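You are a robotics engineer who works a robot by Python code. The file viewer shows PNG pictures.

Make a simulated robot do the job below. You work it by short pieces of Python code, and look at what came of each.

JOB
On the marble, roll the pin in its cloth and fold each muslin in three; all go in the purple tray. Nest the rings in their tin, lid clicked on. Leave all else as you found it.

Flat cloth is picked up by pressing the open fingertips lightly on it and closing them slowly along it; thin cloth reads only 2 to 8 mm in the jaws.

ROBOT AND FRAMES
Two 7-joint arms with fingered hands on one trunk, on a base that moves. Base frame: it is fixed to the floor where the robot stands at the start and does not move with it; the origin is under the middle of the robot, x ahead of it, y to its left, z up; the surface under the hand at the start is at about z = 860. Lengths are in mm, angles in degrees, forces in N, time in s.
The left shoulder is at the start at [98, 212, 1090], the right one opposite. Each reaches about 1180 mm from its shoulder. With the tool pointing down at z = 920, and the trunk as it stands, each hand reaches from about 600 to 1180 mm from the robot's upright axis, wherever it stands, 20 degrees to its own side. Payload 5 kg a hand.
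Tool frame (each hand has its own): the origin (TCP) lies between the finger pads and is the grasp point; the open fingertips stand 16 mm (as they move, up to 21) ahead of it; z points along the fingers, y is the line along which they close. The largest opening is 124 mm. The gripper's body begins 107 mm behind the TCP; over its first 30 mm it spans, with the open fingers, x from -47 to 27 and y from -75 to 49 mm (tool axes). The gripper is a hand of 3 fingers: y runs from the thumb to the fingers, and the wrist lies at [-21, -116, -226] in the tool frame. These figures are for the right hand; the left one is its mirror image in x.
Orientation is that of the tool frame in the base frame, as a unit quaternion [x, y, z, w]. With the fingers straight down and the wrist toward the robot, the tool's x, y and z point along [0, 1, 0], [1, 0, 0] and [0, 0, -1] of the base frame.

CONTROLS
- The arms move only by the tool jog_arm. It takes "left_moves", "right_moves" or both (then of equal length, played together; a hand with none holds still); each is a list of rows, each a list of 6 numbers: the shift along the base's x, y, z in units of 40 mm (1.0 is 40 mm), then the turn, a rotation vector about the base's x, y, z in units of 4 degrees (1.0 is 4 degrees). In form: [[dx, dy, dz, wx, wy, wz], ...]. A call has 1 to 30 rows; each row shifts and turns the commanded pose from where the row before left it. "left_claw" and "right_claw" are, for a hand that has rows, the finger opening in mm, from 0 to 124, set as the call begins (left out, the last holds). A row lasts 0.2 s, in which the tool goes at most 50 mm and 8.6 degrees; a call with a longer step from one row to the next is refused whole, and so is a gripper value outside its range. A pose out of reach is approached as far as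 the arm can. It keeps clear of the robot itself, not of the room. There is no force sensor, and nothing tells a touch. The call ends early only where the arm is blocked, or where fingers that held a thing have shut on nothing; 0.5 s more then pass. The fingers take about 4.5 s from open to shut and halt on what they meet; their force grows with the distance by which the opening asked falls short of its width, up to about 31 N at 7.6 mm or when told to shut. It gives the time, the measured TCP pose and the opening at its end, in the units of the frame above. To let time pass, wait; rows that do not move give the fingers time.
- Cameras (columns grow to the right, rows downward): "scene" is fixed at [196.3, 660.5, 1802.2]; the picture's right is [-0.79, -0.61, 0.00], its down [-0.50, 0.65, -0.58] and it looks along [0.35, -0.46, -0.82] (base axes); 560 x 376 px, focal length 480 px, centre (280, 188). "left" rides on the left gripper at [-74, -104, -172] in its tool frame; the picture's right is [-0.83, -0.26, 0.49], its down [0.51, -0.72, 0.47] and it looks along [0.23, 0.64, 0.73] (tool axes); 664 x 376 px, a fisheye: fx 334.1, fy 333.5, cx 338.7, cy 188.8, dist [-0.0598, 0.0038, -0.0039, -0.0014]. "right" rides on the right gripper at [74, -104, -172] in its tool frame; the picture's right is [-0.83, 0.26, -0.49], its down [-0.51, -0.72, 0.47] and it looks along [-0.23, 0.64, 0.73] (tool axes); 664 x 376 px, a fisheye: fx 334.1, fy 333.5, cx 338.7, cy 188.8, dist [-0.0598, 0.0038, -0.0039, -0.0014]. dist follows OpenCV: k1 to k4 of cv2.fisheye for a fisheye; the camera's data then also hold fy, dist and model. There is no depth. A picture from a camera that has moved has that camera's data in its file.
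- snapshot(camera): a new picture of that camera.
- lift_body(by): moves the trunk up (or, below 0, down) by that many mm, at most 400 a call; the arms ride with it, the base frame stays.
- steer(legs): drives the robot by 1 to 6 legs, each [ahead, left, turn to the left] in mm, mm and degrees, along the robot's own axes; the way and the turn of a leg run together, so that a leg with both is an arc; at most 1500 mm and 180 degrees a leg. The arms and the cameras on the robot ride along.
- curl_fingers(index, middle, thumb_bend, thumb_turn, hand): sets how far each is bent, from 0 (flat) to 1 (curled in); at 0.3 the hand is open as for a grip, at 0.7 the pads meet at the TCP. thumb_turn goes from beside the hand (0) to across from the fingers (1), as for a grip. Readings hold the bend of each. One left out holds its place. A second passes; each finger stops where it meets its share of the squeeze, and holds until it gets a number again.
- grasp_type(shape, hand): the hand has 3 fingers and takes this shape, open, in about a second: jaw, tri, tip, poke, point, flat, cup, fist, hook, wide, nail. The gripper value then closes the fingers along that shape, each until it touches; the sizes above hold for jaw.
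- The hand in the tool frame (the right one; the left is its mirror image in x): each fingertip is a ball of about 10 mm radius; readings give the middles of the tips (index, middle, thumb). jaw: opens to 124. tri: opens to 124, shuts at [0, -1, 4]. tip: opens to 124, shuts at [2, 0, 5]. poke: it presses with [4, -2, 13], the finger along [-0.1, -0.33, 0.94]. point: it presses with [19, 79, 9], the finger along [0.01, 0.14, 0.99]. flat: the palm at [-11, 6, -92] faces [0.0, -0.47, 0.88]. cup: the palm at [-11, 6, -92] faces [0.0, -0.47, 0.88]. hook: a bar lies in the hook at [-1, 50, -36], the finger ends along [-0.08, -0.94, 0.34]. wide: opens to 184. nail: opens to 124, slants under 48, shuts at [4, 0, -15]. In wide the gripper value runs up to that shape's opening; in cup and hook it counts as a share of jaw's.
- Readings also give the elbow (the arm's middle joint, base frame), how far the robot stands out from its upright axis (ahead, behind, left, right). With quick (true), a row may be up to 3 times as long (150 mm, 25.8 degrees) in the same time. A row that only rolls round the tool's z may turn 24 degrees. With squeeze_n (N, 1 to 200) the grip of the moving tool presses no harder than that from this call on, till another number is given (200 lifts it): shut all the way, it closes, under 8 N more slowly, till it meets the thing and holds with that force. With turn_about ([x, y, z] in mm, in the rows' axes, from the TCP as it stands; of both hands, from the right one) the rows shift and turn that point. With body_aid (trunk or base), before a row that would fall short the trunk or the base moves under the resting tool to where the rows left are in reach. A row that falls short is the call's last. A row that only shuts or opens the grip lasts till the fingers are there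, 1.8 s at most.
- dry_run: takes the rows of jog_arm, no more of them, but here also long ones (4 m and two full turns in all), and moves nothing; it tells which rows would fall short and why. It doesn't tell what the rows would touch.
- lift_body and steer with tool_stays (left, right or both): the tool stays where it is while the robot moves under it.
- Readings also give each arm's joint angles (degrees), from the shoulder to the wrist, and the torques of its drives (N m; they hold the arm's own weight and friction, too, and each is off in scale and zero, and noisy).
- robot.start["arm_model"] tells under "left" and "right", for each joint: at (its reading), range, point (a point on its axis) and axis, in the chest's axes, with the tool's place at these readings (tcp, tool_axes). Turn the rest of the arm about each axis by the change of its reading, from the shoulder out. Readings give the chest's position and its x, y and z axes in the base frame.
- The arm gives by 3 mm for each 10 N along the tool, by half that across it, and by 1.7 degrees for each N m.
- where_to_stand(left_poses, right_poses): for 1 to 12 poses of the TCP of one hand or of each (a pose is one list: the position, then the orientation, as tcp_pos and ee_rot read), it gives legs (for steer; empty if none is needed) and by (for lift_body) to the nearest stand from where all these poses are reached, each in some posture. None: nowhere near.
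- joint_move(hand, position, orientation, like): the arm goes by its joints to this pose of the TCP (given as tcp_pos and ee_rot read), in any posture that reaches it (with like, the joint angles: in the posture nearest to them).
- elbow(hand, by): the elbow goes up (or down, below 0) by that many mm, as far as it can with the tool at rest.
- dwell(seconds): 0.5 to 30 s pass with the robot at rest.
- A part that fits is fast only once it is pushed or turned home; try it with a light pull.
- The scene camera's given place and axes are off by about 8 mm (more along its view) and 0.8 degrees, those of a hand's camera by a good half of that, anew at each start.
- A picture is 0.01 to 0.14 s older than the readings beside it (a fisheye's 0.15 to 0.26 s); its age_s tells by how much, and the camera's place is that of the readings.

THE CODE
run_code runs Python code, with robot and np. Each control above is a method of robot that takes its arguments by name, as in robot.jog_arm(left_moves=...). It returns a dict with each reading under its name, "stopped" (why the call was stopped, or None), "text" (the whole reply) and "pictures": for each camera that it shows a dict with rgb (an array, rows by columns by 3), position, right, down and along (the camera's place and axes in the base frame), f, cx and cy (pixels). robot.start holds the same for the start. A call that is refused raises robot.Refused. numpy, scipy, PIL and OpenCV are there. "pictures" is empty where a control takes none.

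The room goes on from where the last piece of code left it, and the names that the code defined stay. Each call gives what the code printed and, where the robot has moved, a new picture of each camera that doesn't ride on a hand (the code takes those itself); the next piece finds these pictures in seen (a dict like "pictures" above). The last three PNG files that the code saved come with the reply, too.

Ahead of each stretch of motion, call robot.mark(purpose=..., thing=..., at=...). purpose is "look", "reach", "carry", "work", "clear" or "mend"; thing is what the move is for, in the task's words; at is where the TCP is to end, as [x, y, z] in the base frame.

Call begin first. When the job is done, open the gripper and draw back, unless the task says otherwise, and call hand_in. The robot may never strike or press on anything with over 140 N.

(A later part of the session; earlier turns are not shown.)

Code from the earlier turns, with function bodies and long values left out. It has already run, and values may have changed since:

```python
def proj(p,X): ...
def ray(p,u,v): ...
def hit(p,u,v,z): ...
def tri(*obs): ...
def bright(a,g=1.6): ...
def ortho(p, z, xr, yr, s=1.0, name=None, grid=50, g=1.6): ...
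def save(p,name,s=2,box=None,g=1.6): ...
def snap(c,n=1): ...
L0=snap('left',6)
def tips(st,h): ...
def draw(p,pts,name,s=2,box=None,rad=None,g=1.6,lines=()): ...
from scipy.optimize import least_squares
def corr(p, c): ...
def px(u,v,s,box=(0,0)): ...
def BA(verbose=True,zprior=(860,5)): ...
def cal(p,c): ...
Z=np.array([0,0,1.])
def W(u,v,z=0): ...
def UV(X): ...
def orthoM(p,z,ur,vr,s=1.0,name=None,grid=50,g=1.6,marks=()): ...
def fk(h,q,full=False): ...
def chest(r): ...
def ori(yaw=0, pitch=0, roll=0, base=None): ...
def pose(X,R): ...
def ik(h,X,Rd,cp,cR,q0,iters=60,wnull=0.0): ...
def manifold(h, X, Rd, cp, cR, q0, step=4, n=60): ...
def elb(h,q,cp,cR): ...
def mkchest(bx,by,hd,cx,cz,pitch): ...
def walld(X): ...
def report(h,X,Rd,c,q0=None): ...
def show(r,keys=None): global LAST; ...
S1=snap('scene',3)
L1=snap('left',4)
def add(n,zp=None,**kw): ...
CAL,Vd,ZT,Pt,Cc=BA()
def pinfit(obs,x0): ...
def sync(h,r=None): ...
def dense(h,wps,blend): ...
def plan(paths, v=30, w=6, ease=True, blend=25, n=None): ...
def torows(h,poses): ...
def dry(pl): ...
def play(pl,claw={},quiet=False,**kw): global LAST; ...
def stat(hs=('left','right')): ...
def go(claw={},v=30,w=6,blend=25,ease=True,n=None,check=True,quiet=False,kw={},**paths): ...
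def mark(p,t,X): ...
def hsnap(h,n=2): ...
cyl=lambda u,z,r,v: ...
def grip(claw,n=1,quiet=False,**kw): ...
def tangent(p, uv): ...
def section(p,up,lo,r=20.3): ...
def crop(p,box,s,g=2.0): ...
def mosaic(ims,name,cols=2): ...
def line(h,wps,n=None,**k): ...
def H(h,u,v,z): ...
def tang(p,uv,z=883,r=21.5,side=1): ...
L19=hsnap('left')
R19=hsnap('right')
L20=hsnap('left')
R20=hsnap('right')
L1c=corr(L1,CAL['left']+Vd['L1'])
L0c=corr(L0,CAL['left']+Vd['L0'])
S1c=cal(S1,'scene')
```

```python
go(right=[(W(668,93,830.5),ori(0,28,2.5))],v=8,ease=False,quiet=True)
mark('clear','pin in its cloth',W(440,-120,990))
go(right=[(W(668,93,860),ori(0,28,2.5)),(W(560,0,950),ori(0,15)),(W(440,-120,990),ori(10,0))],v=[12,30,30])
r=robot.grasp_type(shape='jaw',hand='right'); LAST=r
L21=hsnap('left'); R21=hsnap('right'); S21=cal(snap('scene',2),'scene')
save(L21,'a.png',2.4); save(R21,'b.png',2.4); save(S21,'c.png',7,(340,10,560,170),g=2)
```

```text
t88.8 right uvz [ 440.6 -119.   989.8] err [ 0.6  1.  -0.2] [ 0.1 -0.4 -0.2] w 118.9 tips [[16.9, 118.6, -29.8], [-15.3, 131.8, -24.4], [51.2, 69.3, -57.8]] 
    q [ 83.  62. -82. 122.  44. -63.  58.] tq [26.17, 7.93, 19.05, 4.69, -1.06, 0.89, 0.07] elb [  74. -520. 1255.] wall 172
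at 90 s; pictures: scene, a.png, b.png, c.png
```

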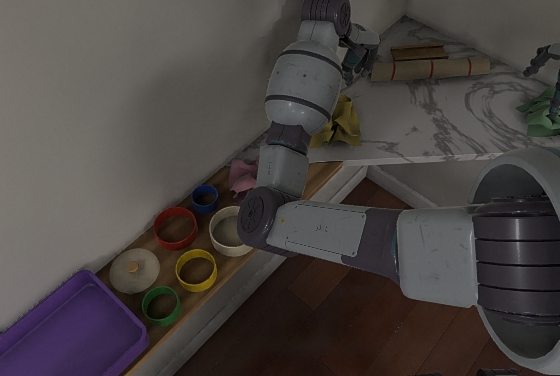

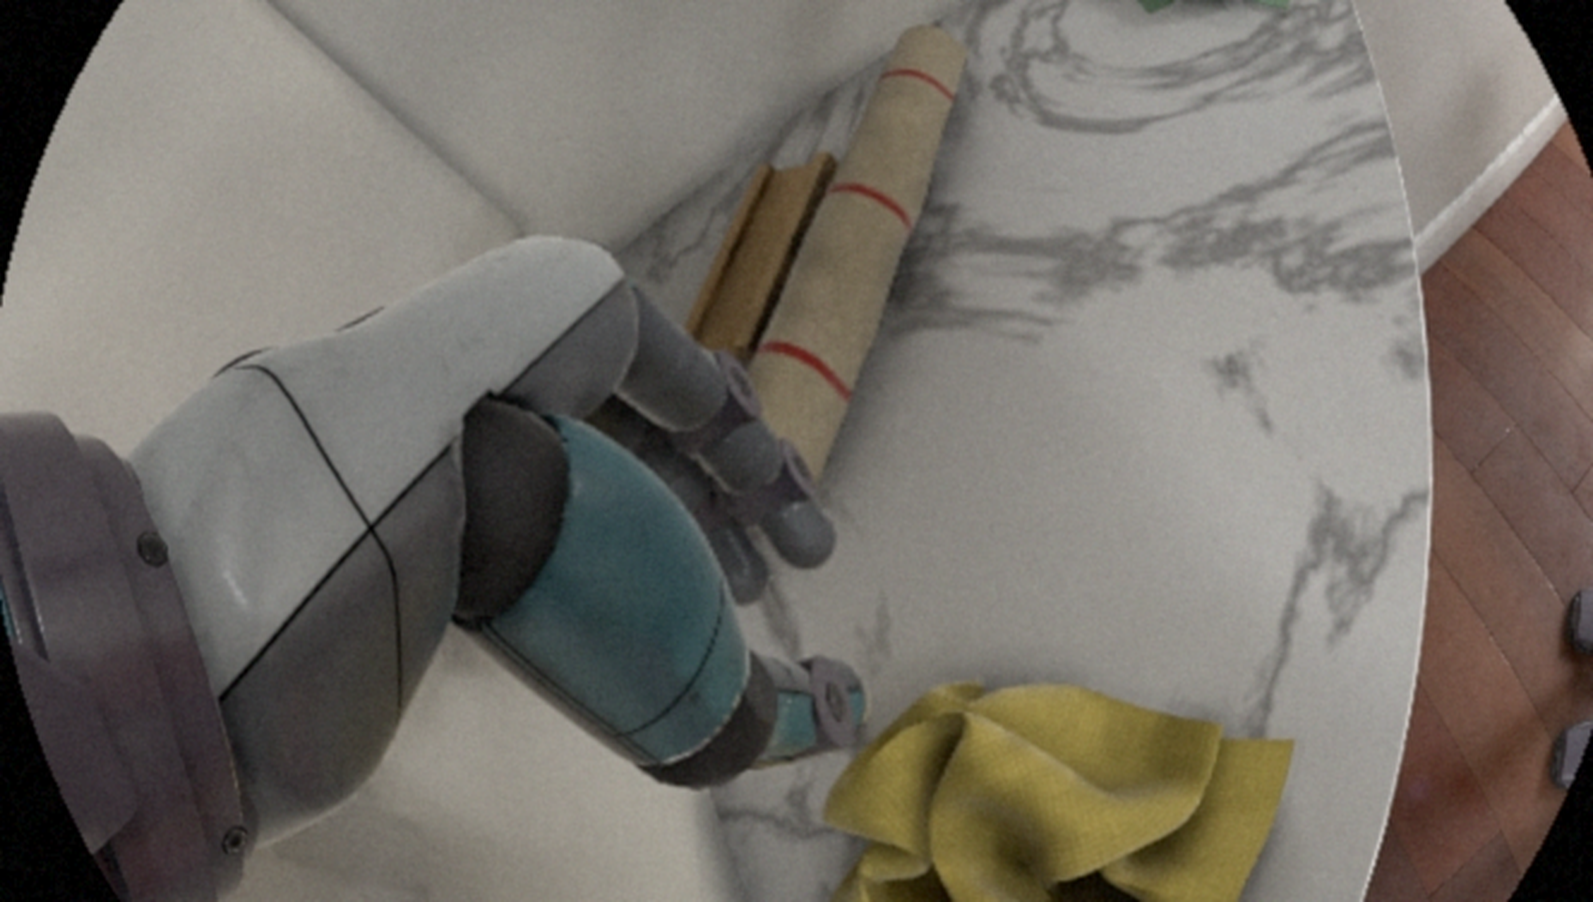

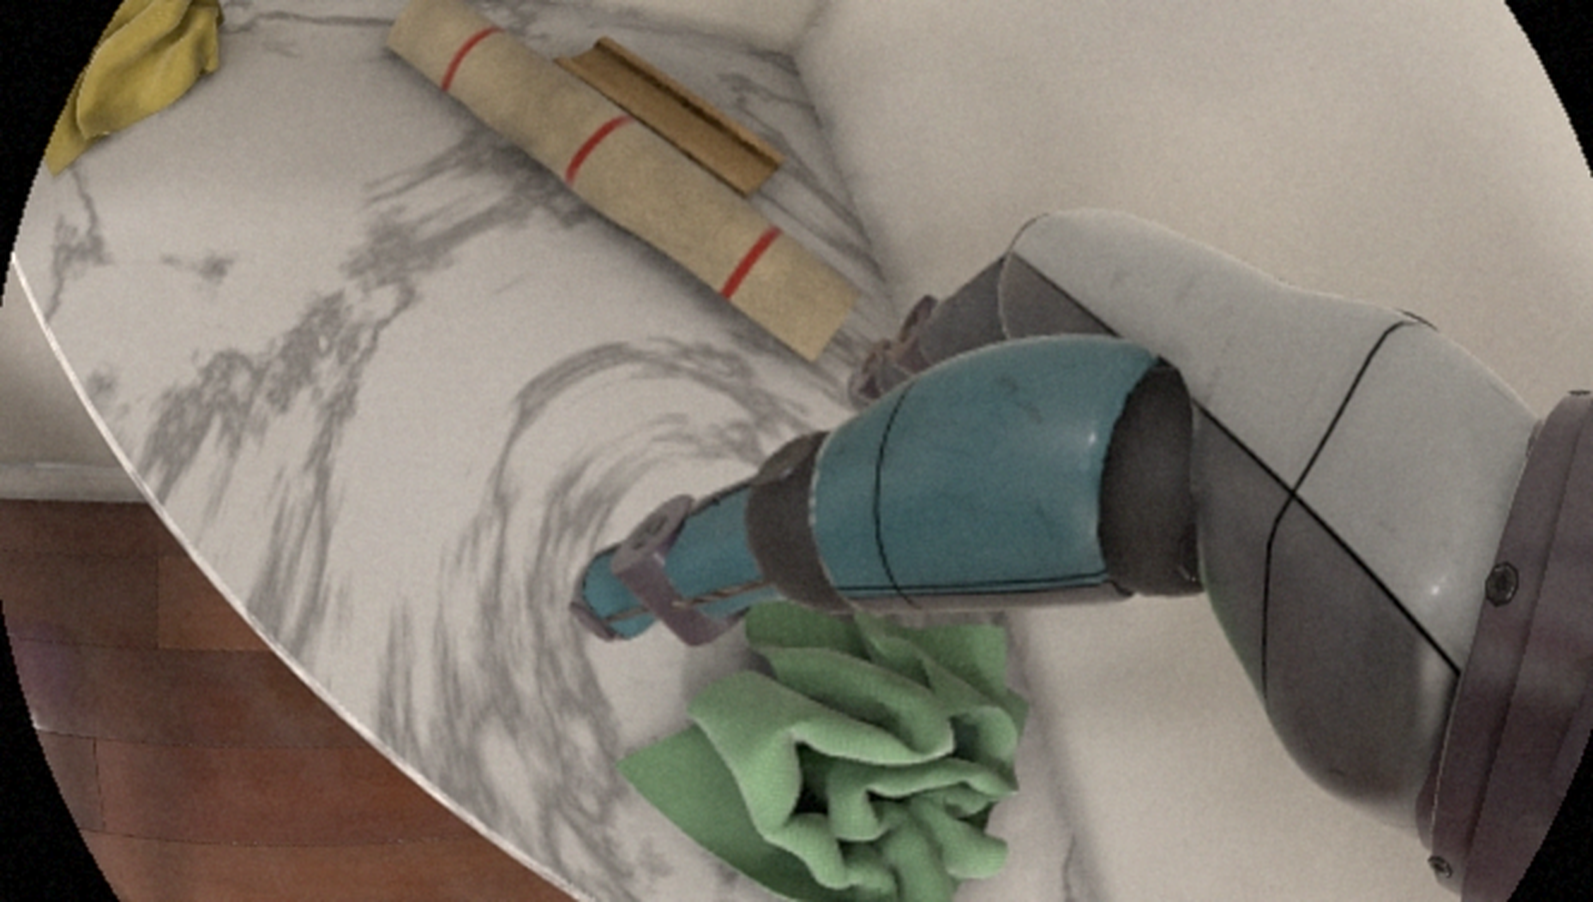

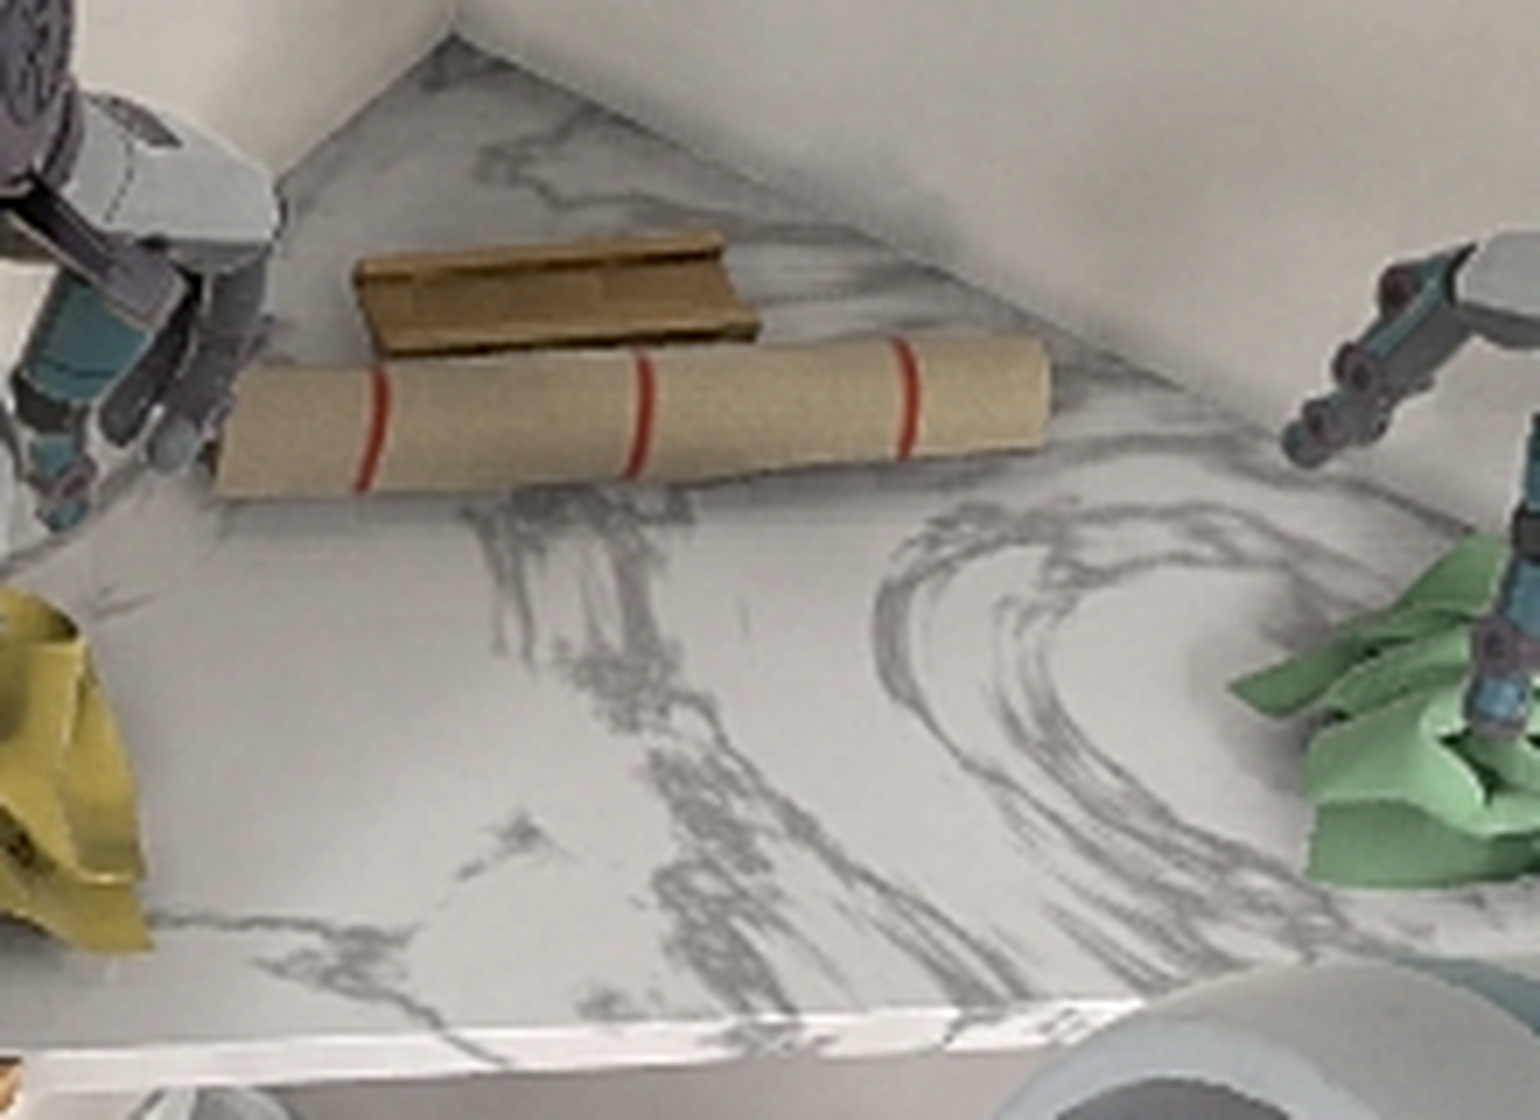

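```python
Lo=dict(L21); Lo['position']=L21['position']+W(4.5,0,0)
ob=[(Lo,px(u,v,2.4)) for u,v in [(880,76),(955,97),(831,190),(911,227),(757,352),(852,398)]]
ob+=[(R21,px(u,v,2.4)) for u,v in [(444,89),(501,30),(570,181),(630,119),(725,297),(779,231)]]
ob+=[(S21,px(u,v,7,(340,10))) for u,v in [(380,364),(362,493),(642,352),(632,481),(902,340),(905,459)]]
print(pinfit(ob,[655,98,888,0,27]))
print('ends',UV(hit(R21,*px(386,45,2.4),ZT+5)),UV(hit(R21,*px(815,362,2.4),ZT+5)),UV(hit(R21,*px(570,181,2.4),ZT+10)))
mark('reach','pin in its cloth',W(650,92,886))
go(left=[(W(600,150,975),ori(-15,8)),(W(641,92,930),ori(0,15))],claw={'left':78},v=28)
L22=hsnap('left'); draw(L22,tips(LAST,'left'),'a.png',2.4,rad=10,lines=[cyl(651,888,27,260),cyl(651,888,27,92),cyl(651,888,27,-80)])
```

```text
(array([ 6.44889497e+02,  9.80000003e+01,  8.87241146e+02, -1.73058308e-02,
        2.42157860e+01]), array([ 0.7,  0.3, -0.3,  0.5,  2. ,  0.4, -0.5, -0.4, -1.3, -0.4, -2.7,
       -0.7,  0.7,  1. , -0.3,  2.4, -1.2, -0.1,  0. ]))
ends [630.7 257.4 866.6] [642.3 -83.  866.6] [628.3  84.7 871.6]
t92.4 left uvz [641.5  91.7 930.5] err [ 0.5 -0.3  0.5] [ 0.   0.1 -0.1] w 75.7 tips [[-7.9, 49.0, 4.4], [14.9, 49.3, 4.2], [0.1, -49.8, 2.6]] 
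    q [ 52.  12. -41.  90.  -0. -71.  42.] tq [39.26, -1.19, 7.93, 13.72, -0.73, 1.54, 0.23] elb [148. 388. 989.] wall 352
at 93 s; pictures: scene, a.png
```

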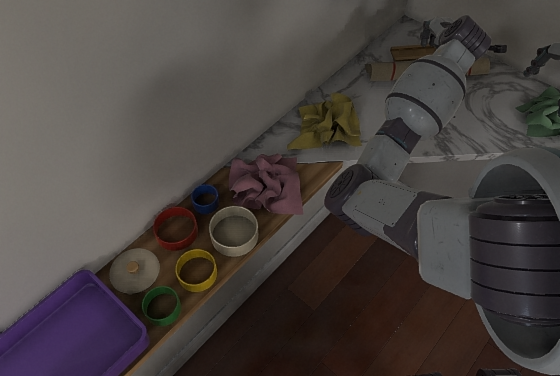

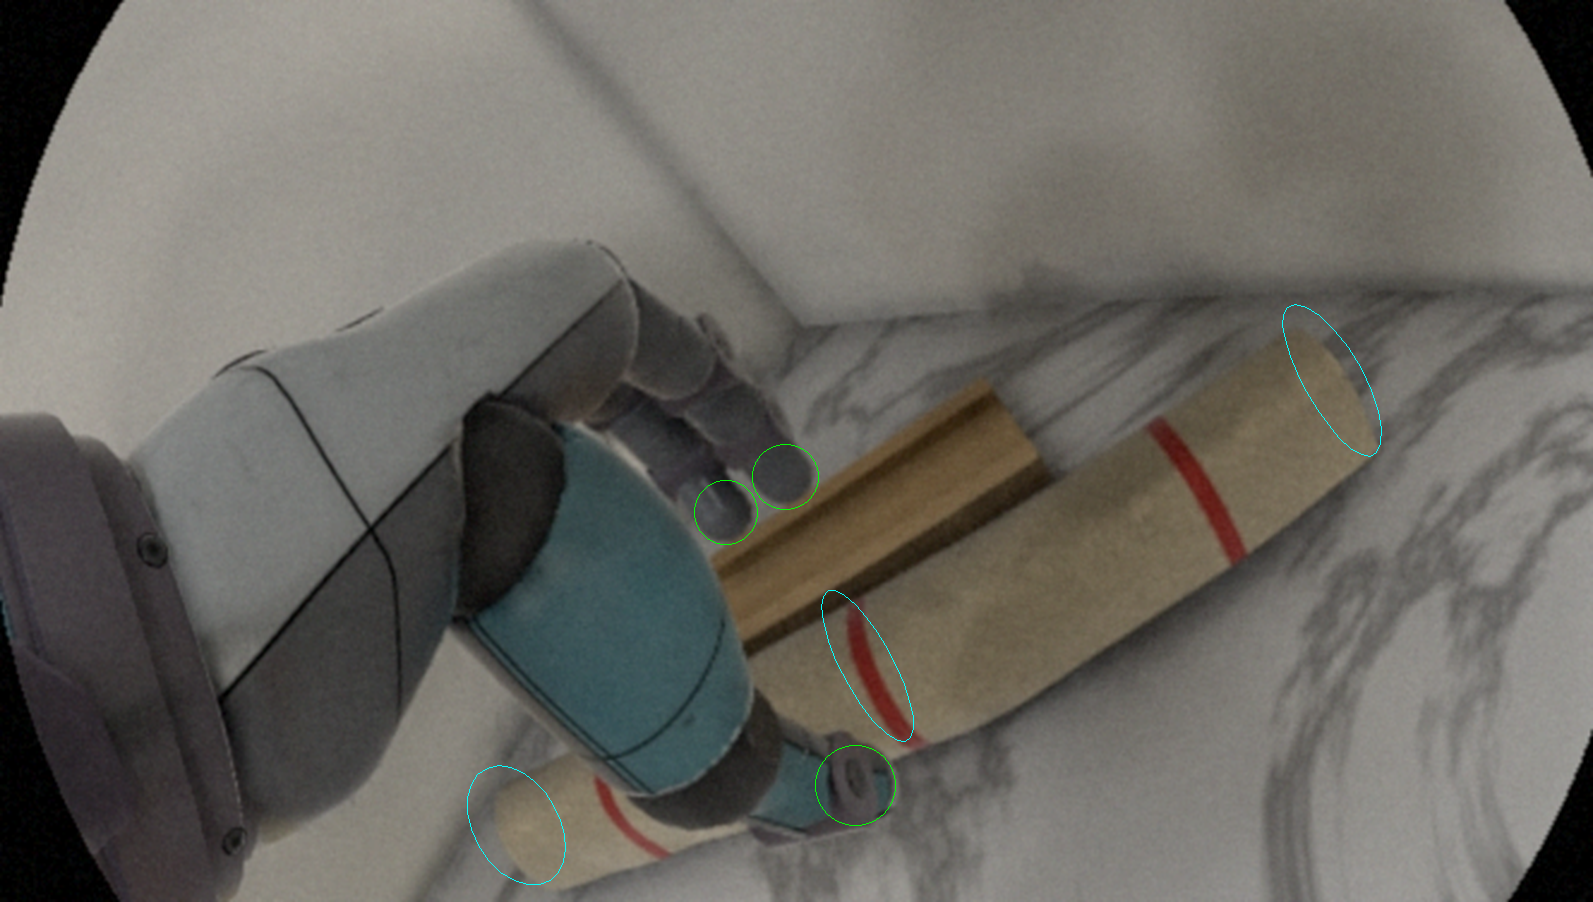

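```python
go(left=[(W(642.5,90,888),ori(1,12))],claw={'left':66},v=14)
grip({'left':0},n=5,squeeze_n=20)
mark('carry','pin in its cloth',[718,773,893])
go(left=[(W(638,90,935),ori(1,12))],v=12)
L23=hsnap('left'); R23=hsnap('right'); save(L23,'a.png',2.4); save(R23,'b.png',2.4)
```

```text
t96.1 left uvz [643.4  90.8 889.3] err [0.9 0.8 1.3] [ 0.2 -0.1 -0.1] w 65.2 tips [[-8.2, 41.8, 4.4], [15.7, 42.7, 4.9], [0.3, -42.7, 2.8]] 
    q [ 52.  11. -41.  86.  -0. -70.  43.] tq [37.05, -3.58, 7.15, 13.03, -0.8, 1.45, 0.24] elb [144. 377. 984.] wall 363
t99.2 left uvz [643.   90.8 889.8] err [0.5 0.8 1.8] [ 0.2 -0.1 -0.2] w 34.8 tips [[-9.0, 27.1, 5.5], [15.8, 27.3, 4.8], [0.2, -32.6, 3.8]] 
    q [ 52.  11. -41.  86.  -0. -70.  43.] tq [36.82, -2.35, 6.35, 13.19, -0.64, 0.96, 0.27] elb [144. 378. 984.] wall 361
t100.8 left uvz [638.5  89.9 936.3] err [ 0.5 -0.1  1.3] [ 0.2 -0.3 -0.2] w 34.5 tips [[-8.2, 27.5, 5.3], [15.9, 27.4, 5.2], [0.2, -32.6, 3.8]] 
    q [ 54.  12. -40.  90.   1. -75.  42.] tq [41.2, -3.84, 8.17, 13.55, -1.07, 1.54, 0.4] elb [156. 381. 994.] wall 351
at 101 s; pictures: scene, a.png, b.png
```

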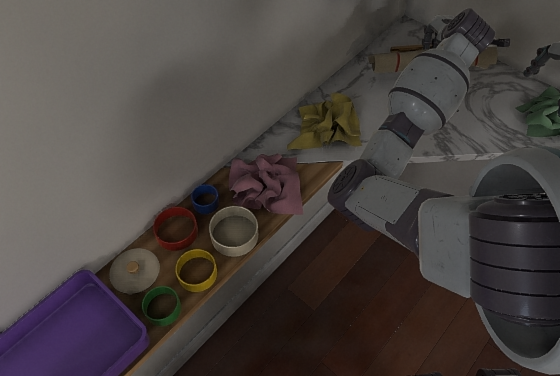

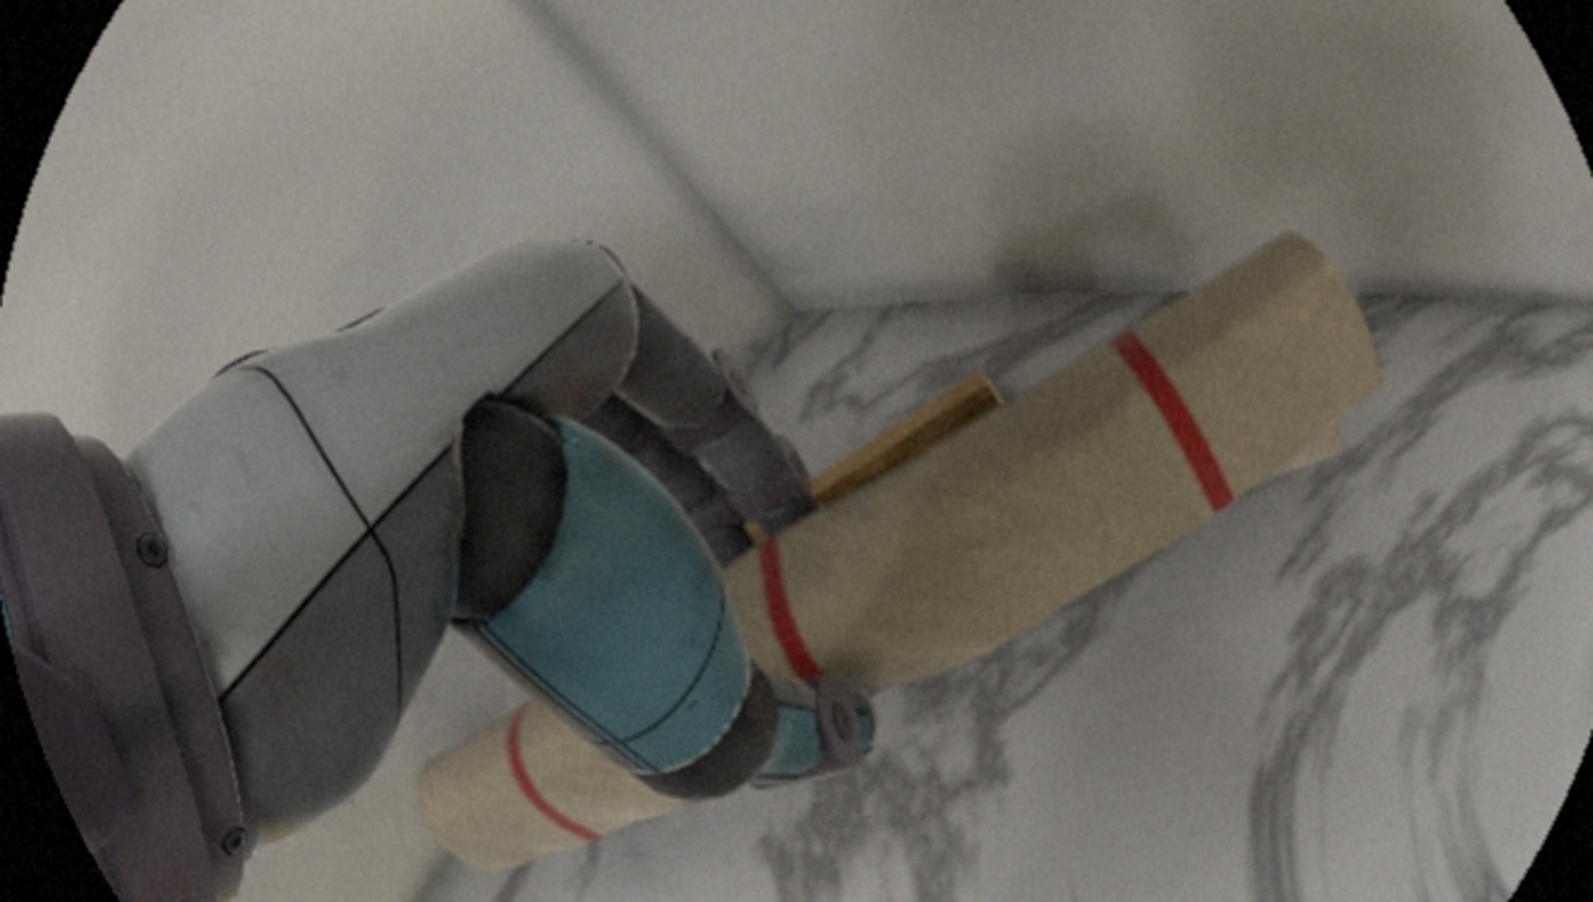

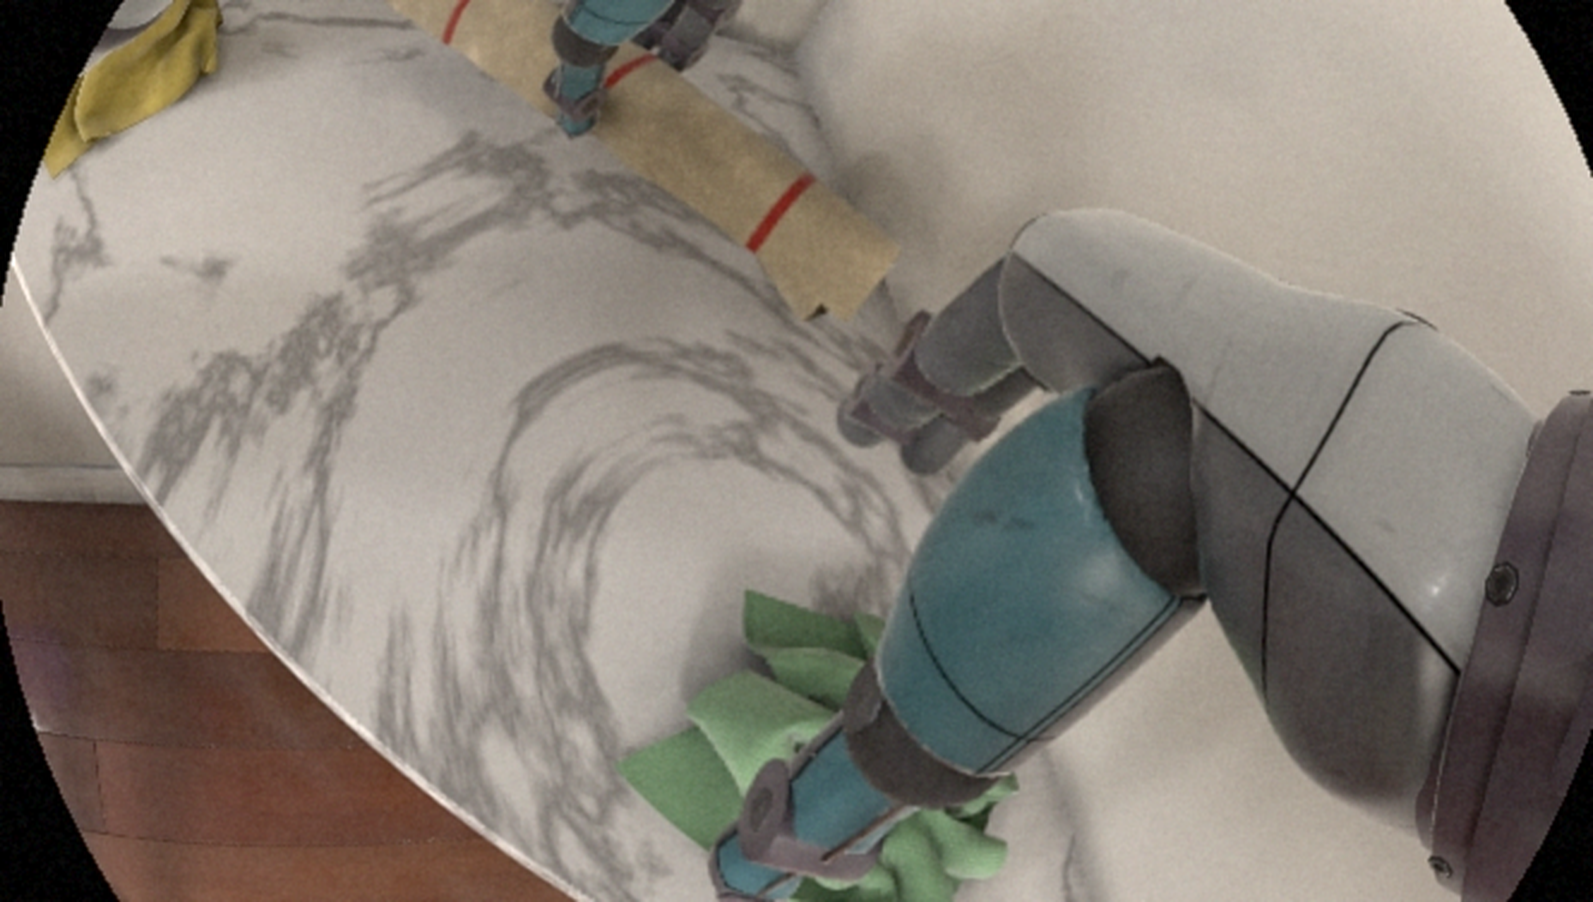

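```python
def predict(h,poses,every=4):
    c=chest(LAST); q=np.array(LAST[h+'_joint angles'],float)
    for i,(X,R) in enumerate(poses):
        q,e=ik(h,X,R,*c,q,20)
        if i%every==0 or i==len(poses)-1:
            E=elb(h,q,*c); print(i,'tcp',X.round(),'e %.1f'%e,'q',q.round(),'elb',E.round(),'wall %.0f'%walld(E))
ra=-3.35
A=np.array([np.cos(np.radians(ra)),np.sin(np.radians(ra)),0]); B=np.array([-A[1],A[0],0])
TC=np.array([676.,773,0])
def TR(a,b,z): return TC+a*A+b*B+z*Z
wp=[(np.array([510,-340,985.]),ori(10,12)),(np.array([560,-200,1000.]),ori(28,12)),(np.array([630,50,1000.]),ori(45,15)),(np.array([665,450,1000.]),ori(45,20)),(TR(20,0,975),ori(45,20))]
pl=plan({'left':wp},v=40,w=6); print(len(pl['left']),dry(pl)); predict('left',pl['left'])
```

```text
32 every row is in reach
left fingertips at the last pose, as now bent (base frame): [[722.0, 762.0, 980.0], [725.0, 785.0, 980.0], [667.0, 773.0, 961.0]]
0 tcp [ 495. -401.  946.] e 0.0 q [ 53.  12. -39.  92.   1. -78.  43.] elb [391. 145. 992.] wall 349
4 tcp [ 538. -261.  994.] e 0.0 q [ 47.  20. -33. 110.  -4. -95.  50.] elb [409. 222. 976.] wall 335
8 tcp [ 585. -110. 1000.] e 0.0 q [  37.   30.  -24.  122.   -6. -103.   56.] elb [417. 331. 967.] wall 333
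12 tcp [ 627.   43. 1000.] e 0.0 q [  22.   40.  -10.  131.   -4. -103.   61.] elb [405. 465. 983.] wall 353
16 tcp [ 643.  201. 1000.] e 0.0 q [ -7.  48.  17. 139.   5. -89.  62.] elb [ 335.  630. 1041.] wall 433
20 tcp [ 657.  359. 1000.] e 0.0 q [-32.  38.  45. 138.  14. -69.  53.] elb [ 195.  719. 1079.] wall 578
24 tcp [671. 516. 995.] e 0.0 q [-47.  30.  61. 129.  29. -48.  41.] elb [  98.  759. 1139.] wall 677
28 tcp [687. 674. 983.] e 0.0 q [-61.  31.  67. 113.  49. -27.  29.] elb [  75.  792. 1235.] wall 702
31 tcp [696. 772. 975.] e 0.0 q [-66.  32.  68. 100.  77. -18.   2.] elb [  85.  799. 1269.] wall 692
at 105 s; pictures: scene
```

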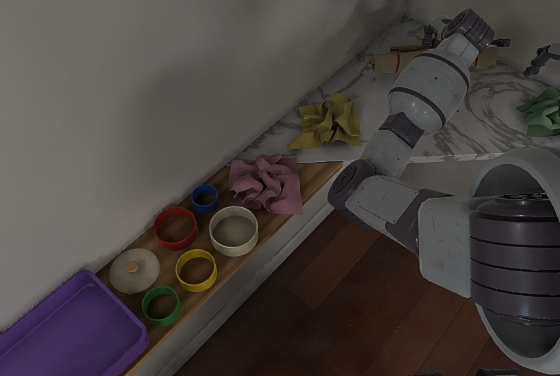

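```python
pl=plan({'left':wp},v=44,w=6); print(len(pl['left'])); play(pl)
L24=hsnap('left'); S24=cal(snap('scene',2),'scene')
rim=lambda a,b,z:[TR(-a,-b,z),TR(-a,0,z),TR(-a,b,z),TR(0,b,z),TR(a,b,z),TR(a,0,z),TR(a,-b,z),TR(0,-b,z),TR(-a,-b,z)]
def dens(l,n=8): return [l[i]+(l[i+1]-l[i])*t for i in range(len(l)-1) for t in np.linspace(0,1,n)]
draw(L24,[],'a.png',2.4,lines=[dens(rim(102,192,914))]); draw(S24,[],'b.png',5,(0,170,260,376),lines=[dens(rim(102,192,914))])
```

```text
29
t113.8 left uvz [-113.6 1033.7  975.4] err [0.6 0.7 0.4] [ 0.3  0.1 -0.1] w 34.5 tips [[-7.7, 25.8, 5.4], [15.5, 25.1, 4.8], [0.3, -33.3, 3.8]] 
    q [-48.  27.  74. 100.  72. -35.  -8.] tq [-22.17, 19.63, 17.66, 7.49, 0.44, 2.63, 0.36] elb [-521.  558. 1145.] wall 704
at 114 s; pictures: scene, a.png, b.png
```

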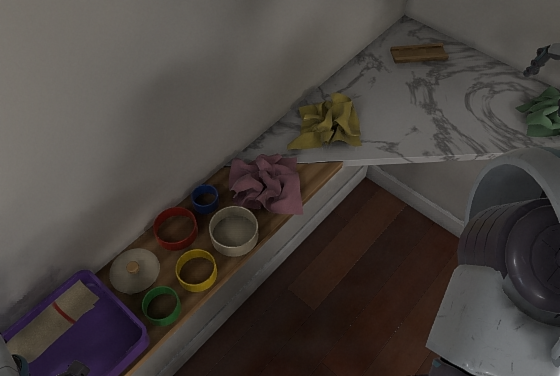

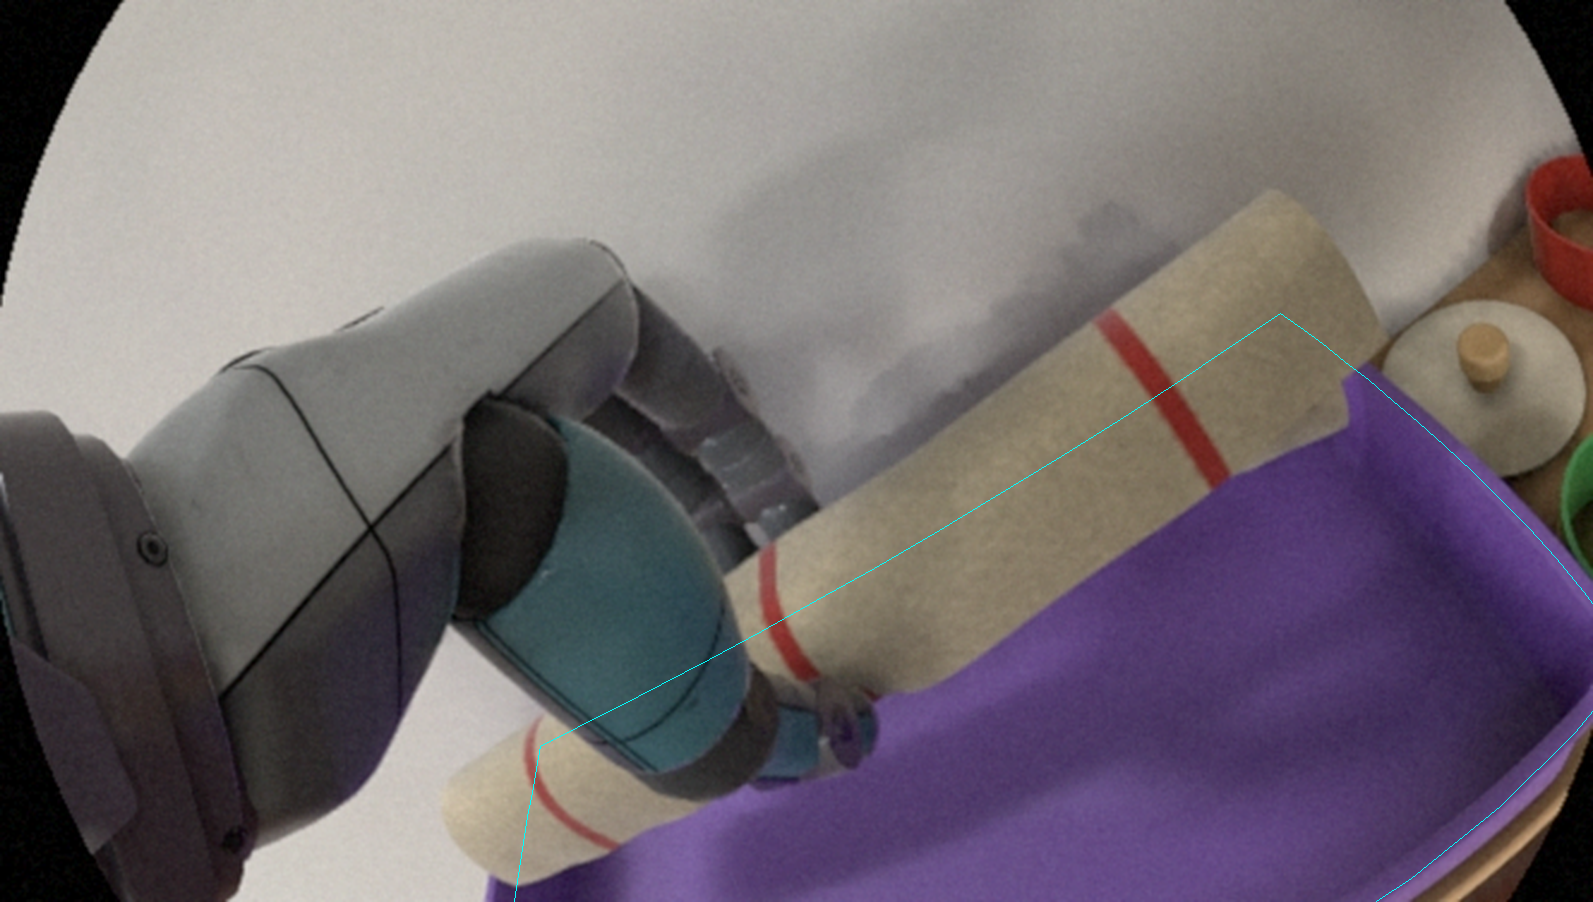

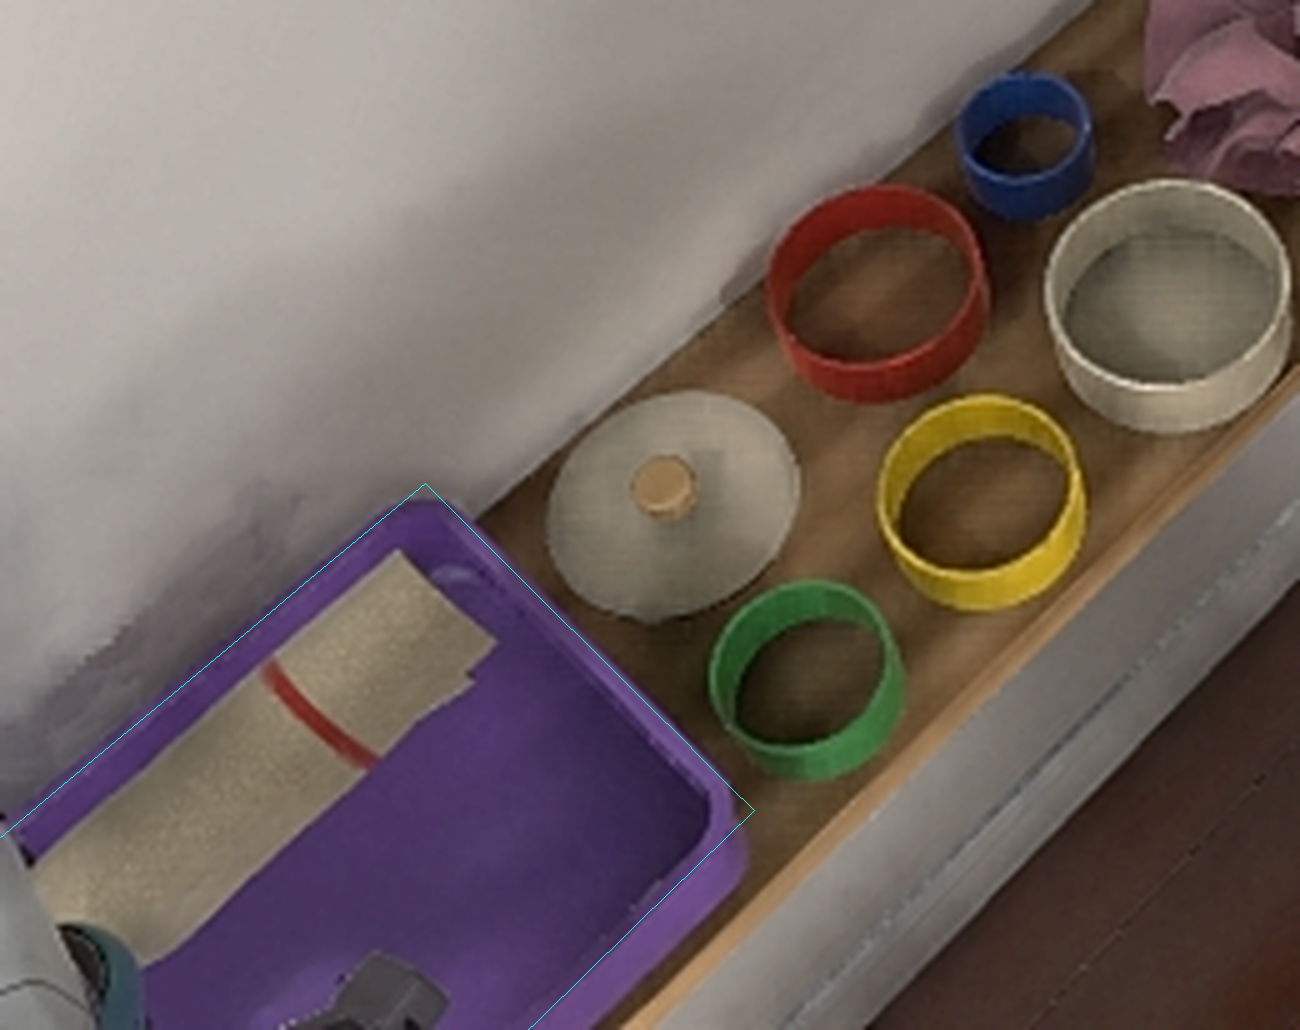

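```python
def AB(X): X=np.array(X,float)-TC; return np.array([X@A,X@B,X[2]]).round(1)
print('tray left rim',AB(hit(L24,*px(487,885,2.4),914)),'left floor',AB(hit(L24,*px(600,890,2.4),866)),'right rim',AB(hit(L24,*px(1450,445,2.4),914)),'near rim',AB(hit(L24,*px(1500,815,2.4),914)),'right floor',AB(hit(L24,*px(1450,560,2.4),866)))
# far/top silhouette of the roll, radius 24.5
def linefit(obs,x0,r=24.5):
    def res(x):
        c=TR(x[0],0,x[1]); d=B+A*x[2]+Z*x[3]; d/=np.linalg.norm(d); out=[]
        for p,uv,sg in obs:
            w=ray(p,*uv); n=np.cross(w,d); n/=np.linalg.norm(n)
            out.append((c-p['position'])@n*sg-r)
        out+=[(x[1]-x0[1])/2,(x[0]-x0[0])/2]; return out
    s=least_squares(res,x0); return s.x.round(3),np.round(s.fun,1)
ob=[(L24,px(u,v,2.4),1) for u,v in [(540,716),(770,546),(900,463),(1105,315),(1240,210)]]+[(S24,px(u,v,5,(0,170)),1) for u,v in [(60,842),(265,662),(380,565)]]
print(linefit(ob,[18,971,0,0])); ob=[(p,uv,-1) for p,uv,s in ob]; print(linefit(ob,[18,971,0,0]))
for uv,z in [((1272,188),985),((1388,335),975),((443,800),985),((520,885),965)]: print(AB(hit(L24,*px(*uv,2.4),z)))
print(AB(tri((L24,*px(1388,335,2.4)),(S24,*px(497,642,5,(0,170))))[0]),AB(tri((L24,*px(1272,188,2.4)),(S24,*px(398,548,5,(0,170))))[0]),AB(tri((L24,*px(1348,427,2.4)),(S24,*px(476,681,5,(0,170))))[0]))
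```

```text
tray left rim [ 25.3 216.3 914. ] left floor [ 40.5 191.2 866. ] right rim [  -1.1 -193.6  914. ] near rim [-103.8 -135.9  914. ] right floor [  -6.5 -188.2  866. ]
(array([ 4.820500e+01,  1.006632e+03, -2.200000e-02, -8.200000e-02]), array([-1.8, -3.8, -1.4, -0.4, -0.5, -4.4, -1.3,  1.6, 17.8, 15.1]))
(array([ 1.8788e+01,  9.6956e+02,  3.6000e-02, -1.0700e-01]), array([-1.2,  1.6, -0.4, -0.8, -0.2,  0.8,  0.6, -0.6, -0.7,  0.4]))
[  64.6 -186.7  985. ]
[  -7.5 -168.8  975. ]
[  7.5 143.8 985. ]
[-23.4 117.2 965. ]
[ -10.5 -166.7  978. ] [  27.8 -165.  1007.2] [  -2.  -153.3  951.2]
at 114 s; pictures: none, as the robot has not moved
```

```python
Rr=ori(47,20,5.5)
go(left=[(TR(54,9,945),Rr),(TR(55,9,914),Rr),(TR(45,9,898),Rr)],v=[18,14,6],blend=8)
L25=hsnap('left'); S25=cal(snap('scene',2),'scene')
save(L25,'a.png',2.4); save(S25,'b.png',6,(0,230,200,376))
```

```text
t119.7 left uvz [-102.  1057.2  899.1] err [0.9 0.2 1.1] [ 0.4 -0.1 -0.1] w 34.8 tips [[-7.7, 25.8, 5.4], [15.5, 25.1, 4.8], [0.3, -33.3, 3.8]] 
    q [-42.  28.  67.  95.  59. -30.  -6.] tq [-18.66, 23.9, 15.52, 8.17, 0.28, 2.34, 0.5] elb [-491.  566. 1108.] wall 678
at 120 s; pictures: scene, a.png, b.png
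```

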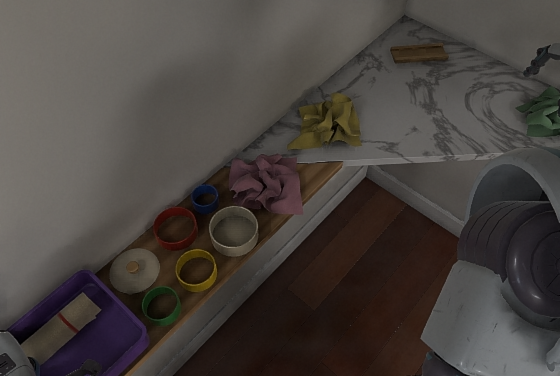

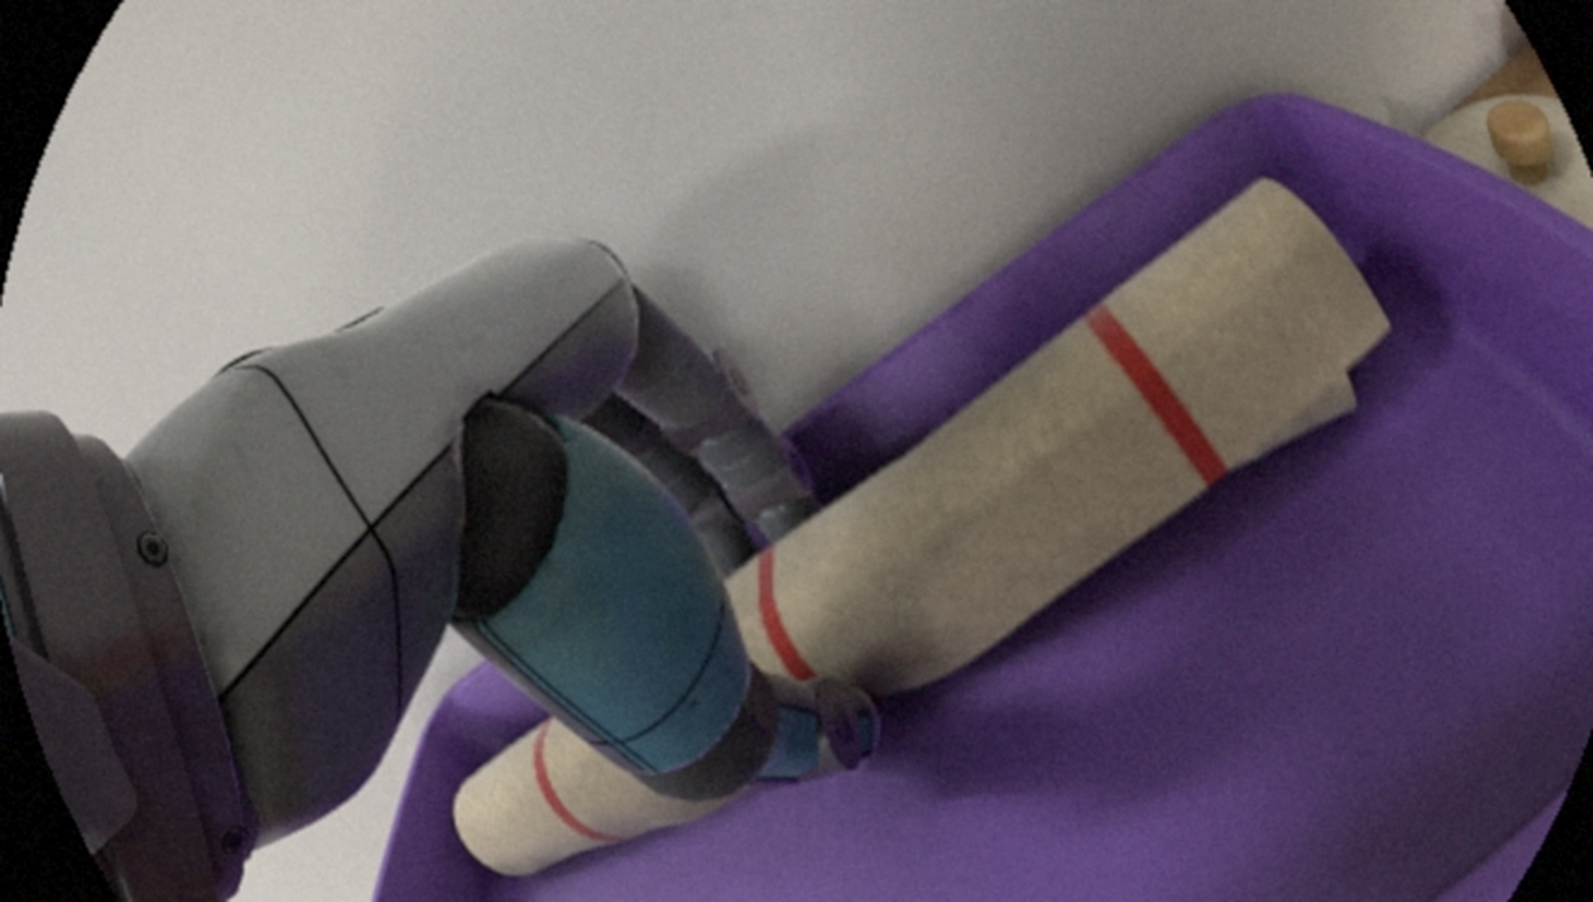

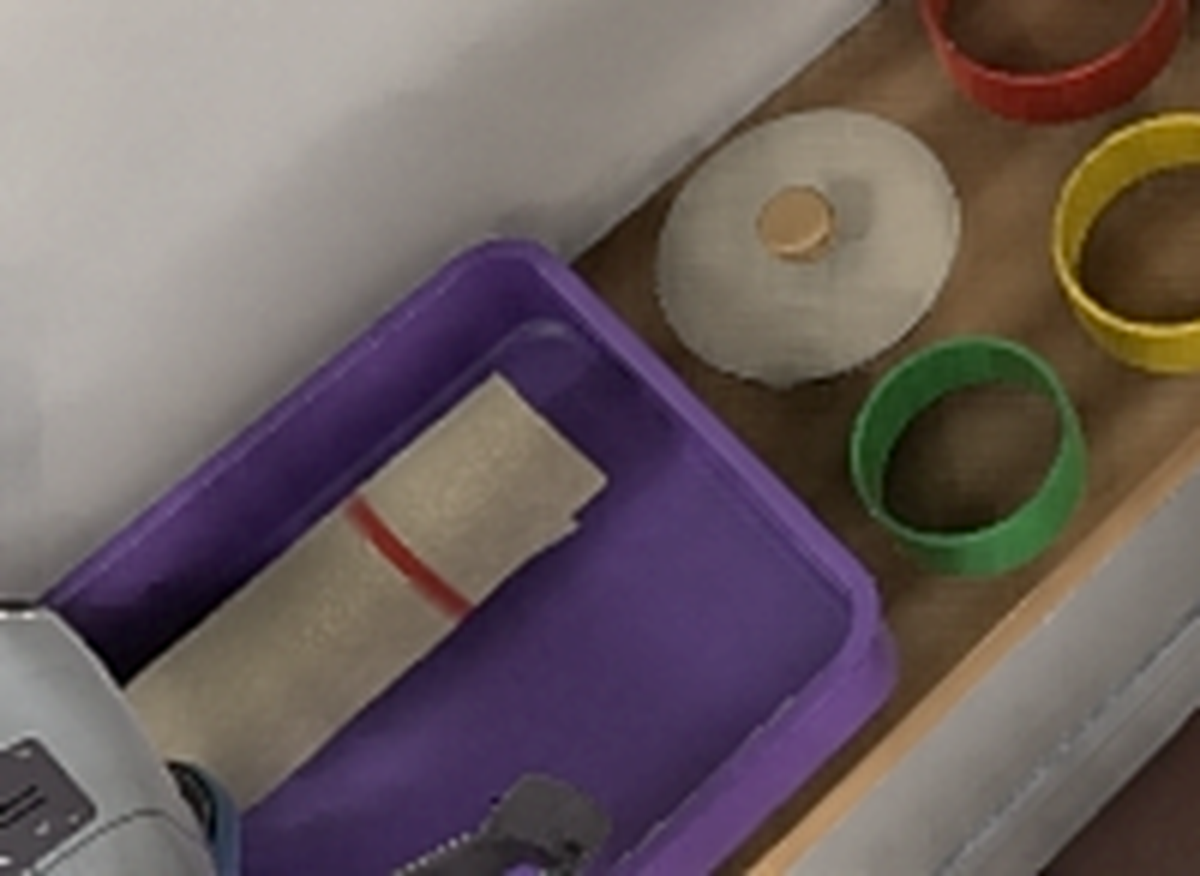

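```python
ob=[(L25,px(u,v,2.4),-1) for u,v in [(545,722),(766,550),(900,459),(1098,309),(1240,195)]]+[(S25,px(u,v,6,(0,230)),-1) for u,v in [(130,680),(350,499),(480,385)]]
print(linefit(ob,[44,893,0,0]))
go(left=[(TR(43,9,893),ori(47,20,5.5))],v=3,check=False)
L26=hsnap('left'); save(L26,'a.png',2.4)
```

```text
(array([ 4.51660e+01,  8.91822e+02,  3.40000e-02, -5.70000e-02]), array([-1.3,  1.7, -0.3, -0.6, -0.4,  1.3, -0.5,  0.2, -0.6,  0.6]))
t124.3 left uvz [-103.3 1055.4  896. ] err [ 1.  -0.2  3. ] [ 0.4 -0.1 -0.1] w 34.8 tips [[-7.7, 25.8, 5.4], [15.5, 25.1, 4.8], [0.3, -33.3, 3.8]] 
    q [-42.  28.  67.  95.  59. -30.  -6.] tq [-18.84, 21.3, 13.15, 6.58, 0.05, 1.63, 0.31] elb [-493.  564. 1107.] wall 680
at 125 s; pictures: scene, a.png
```

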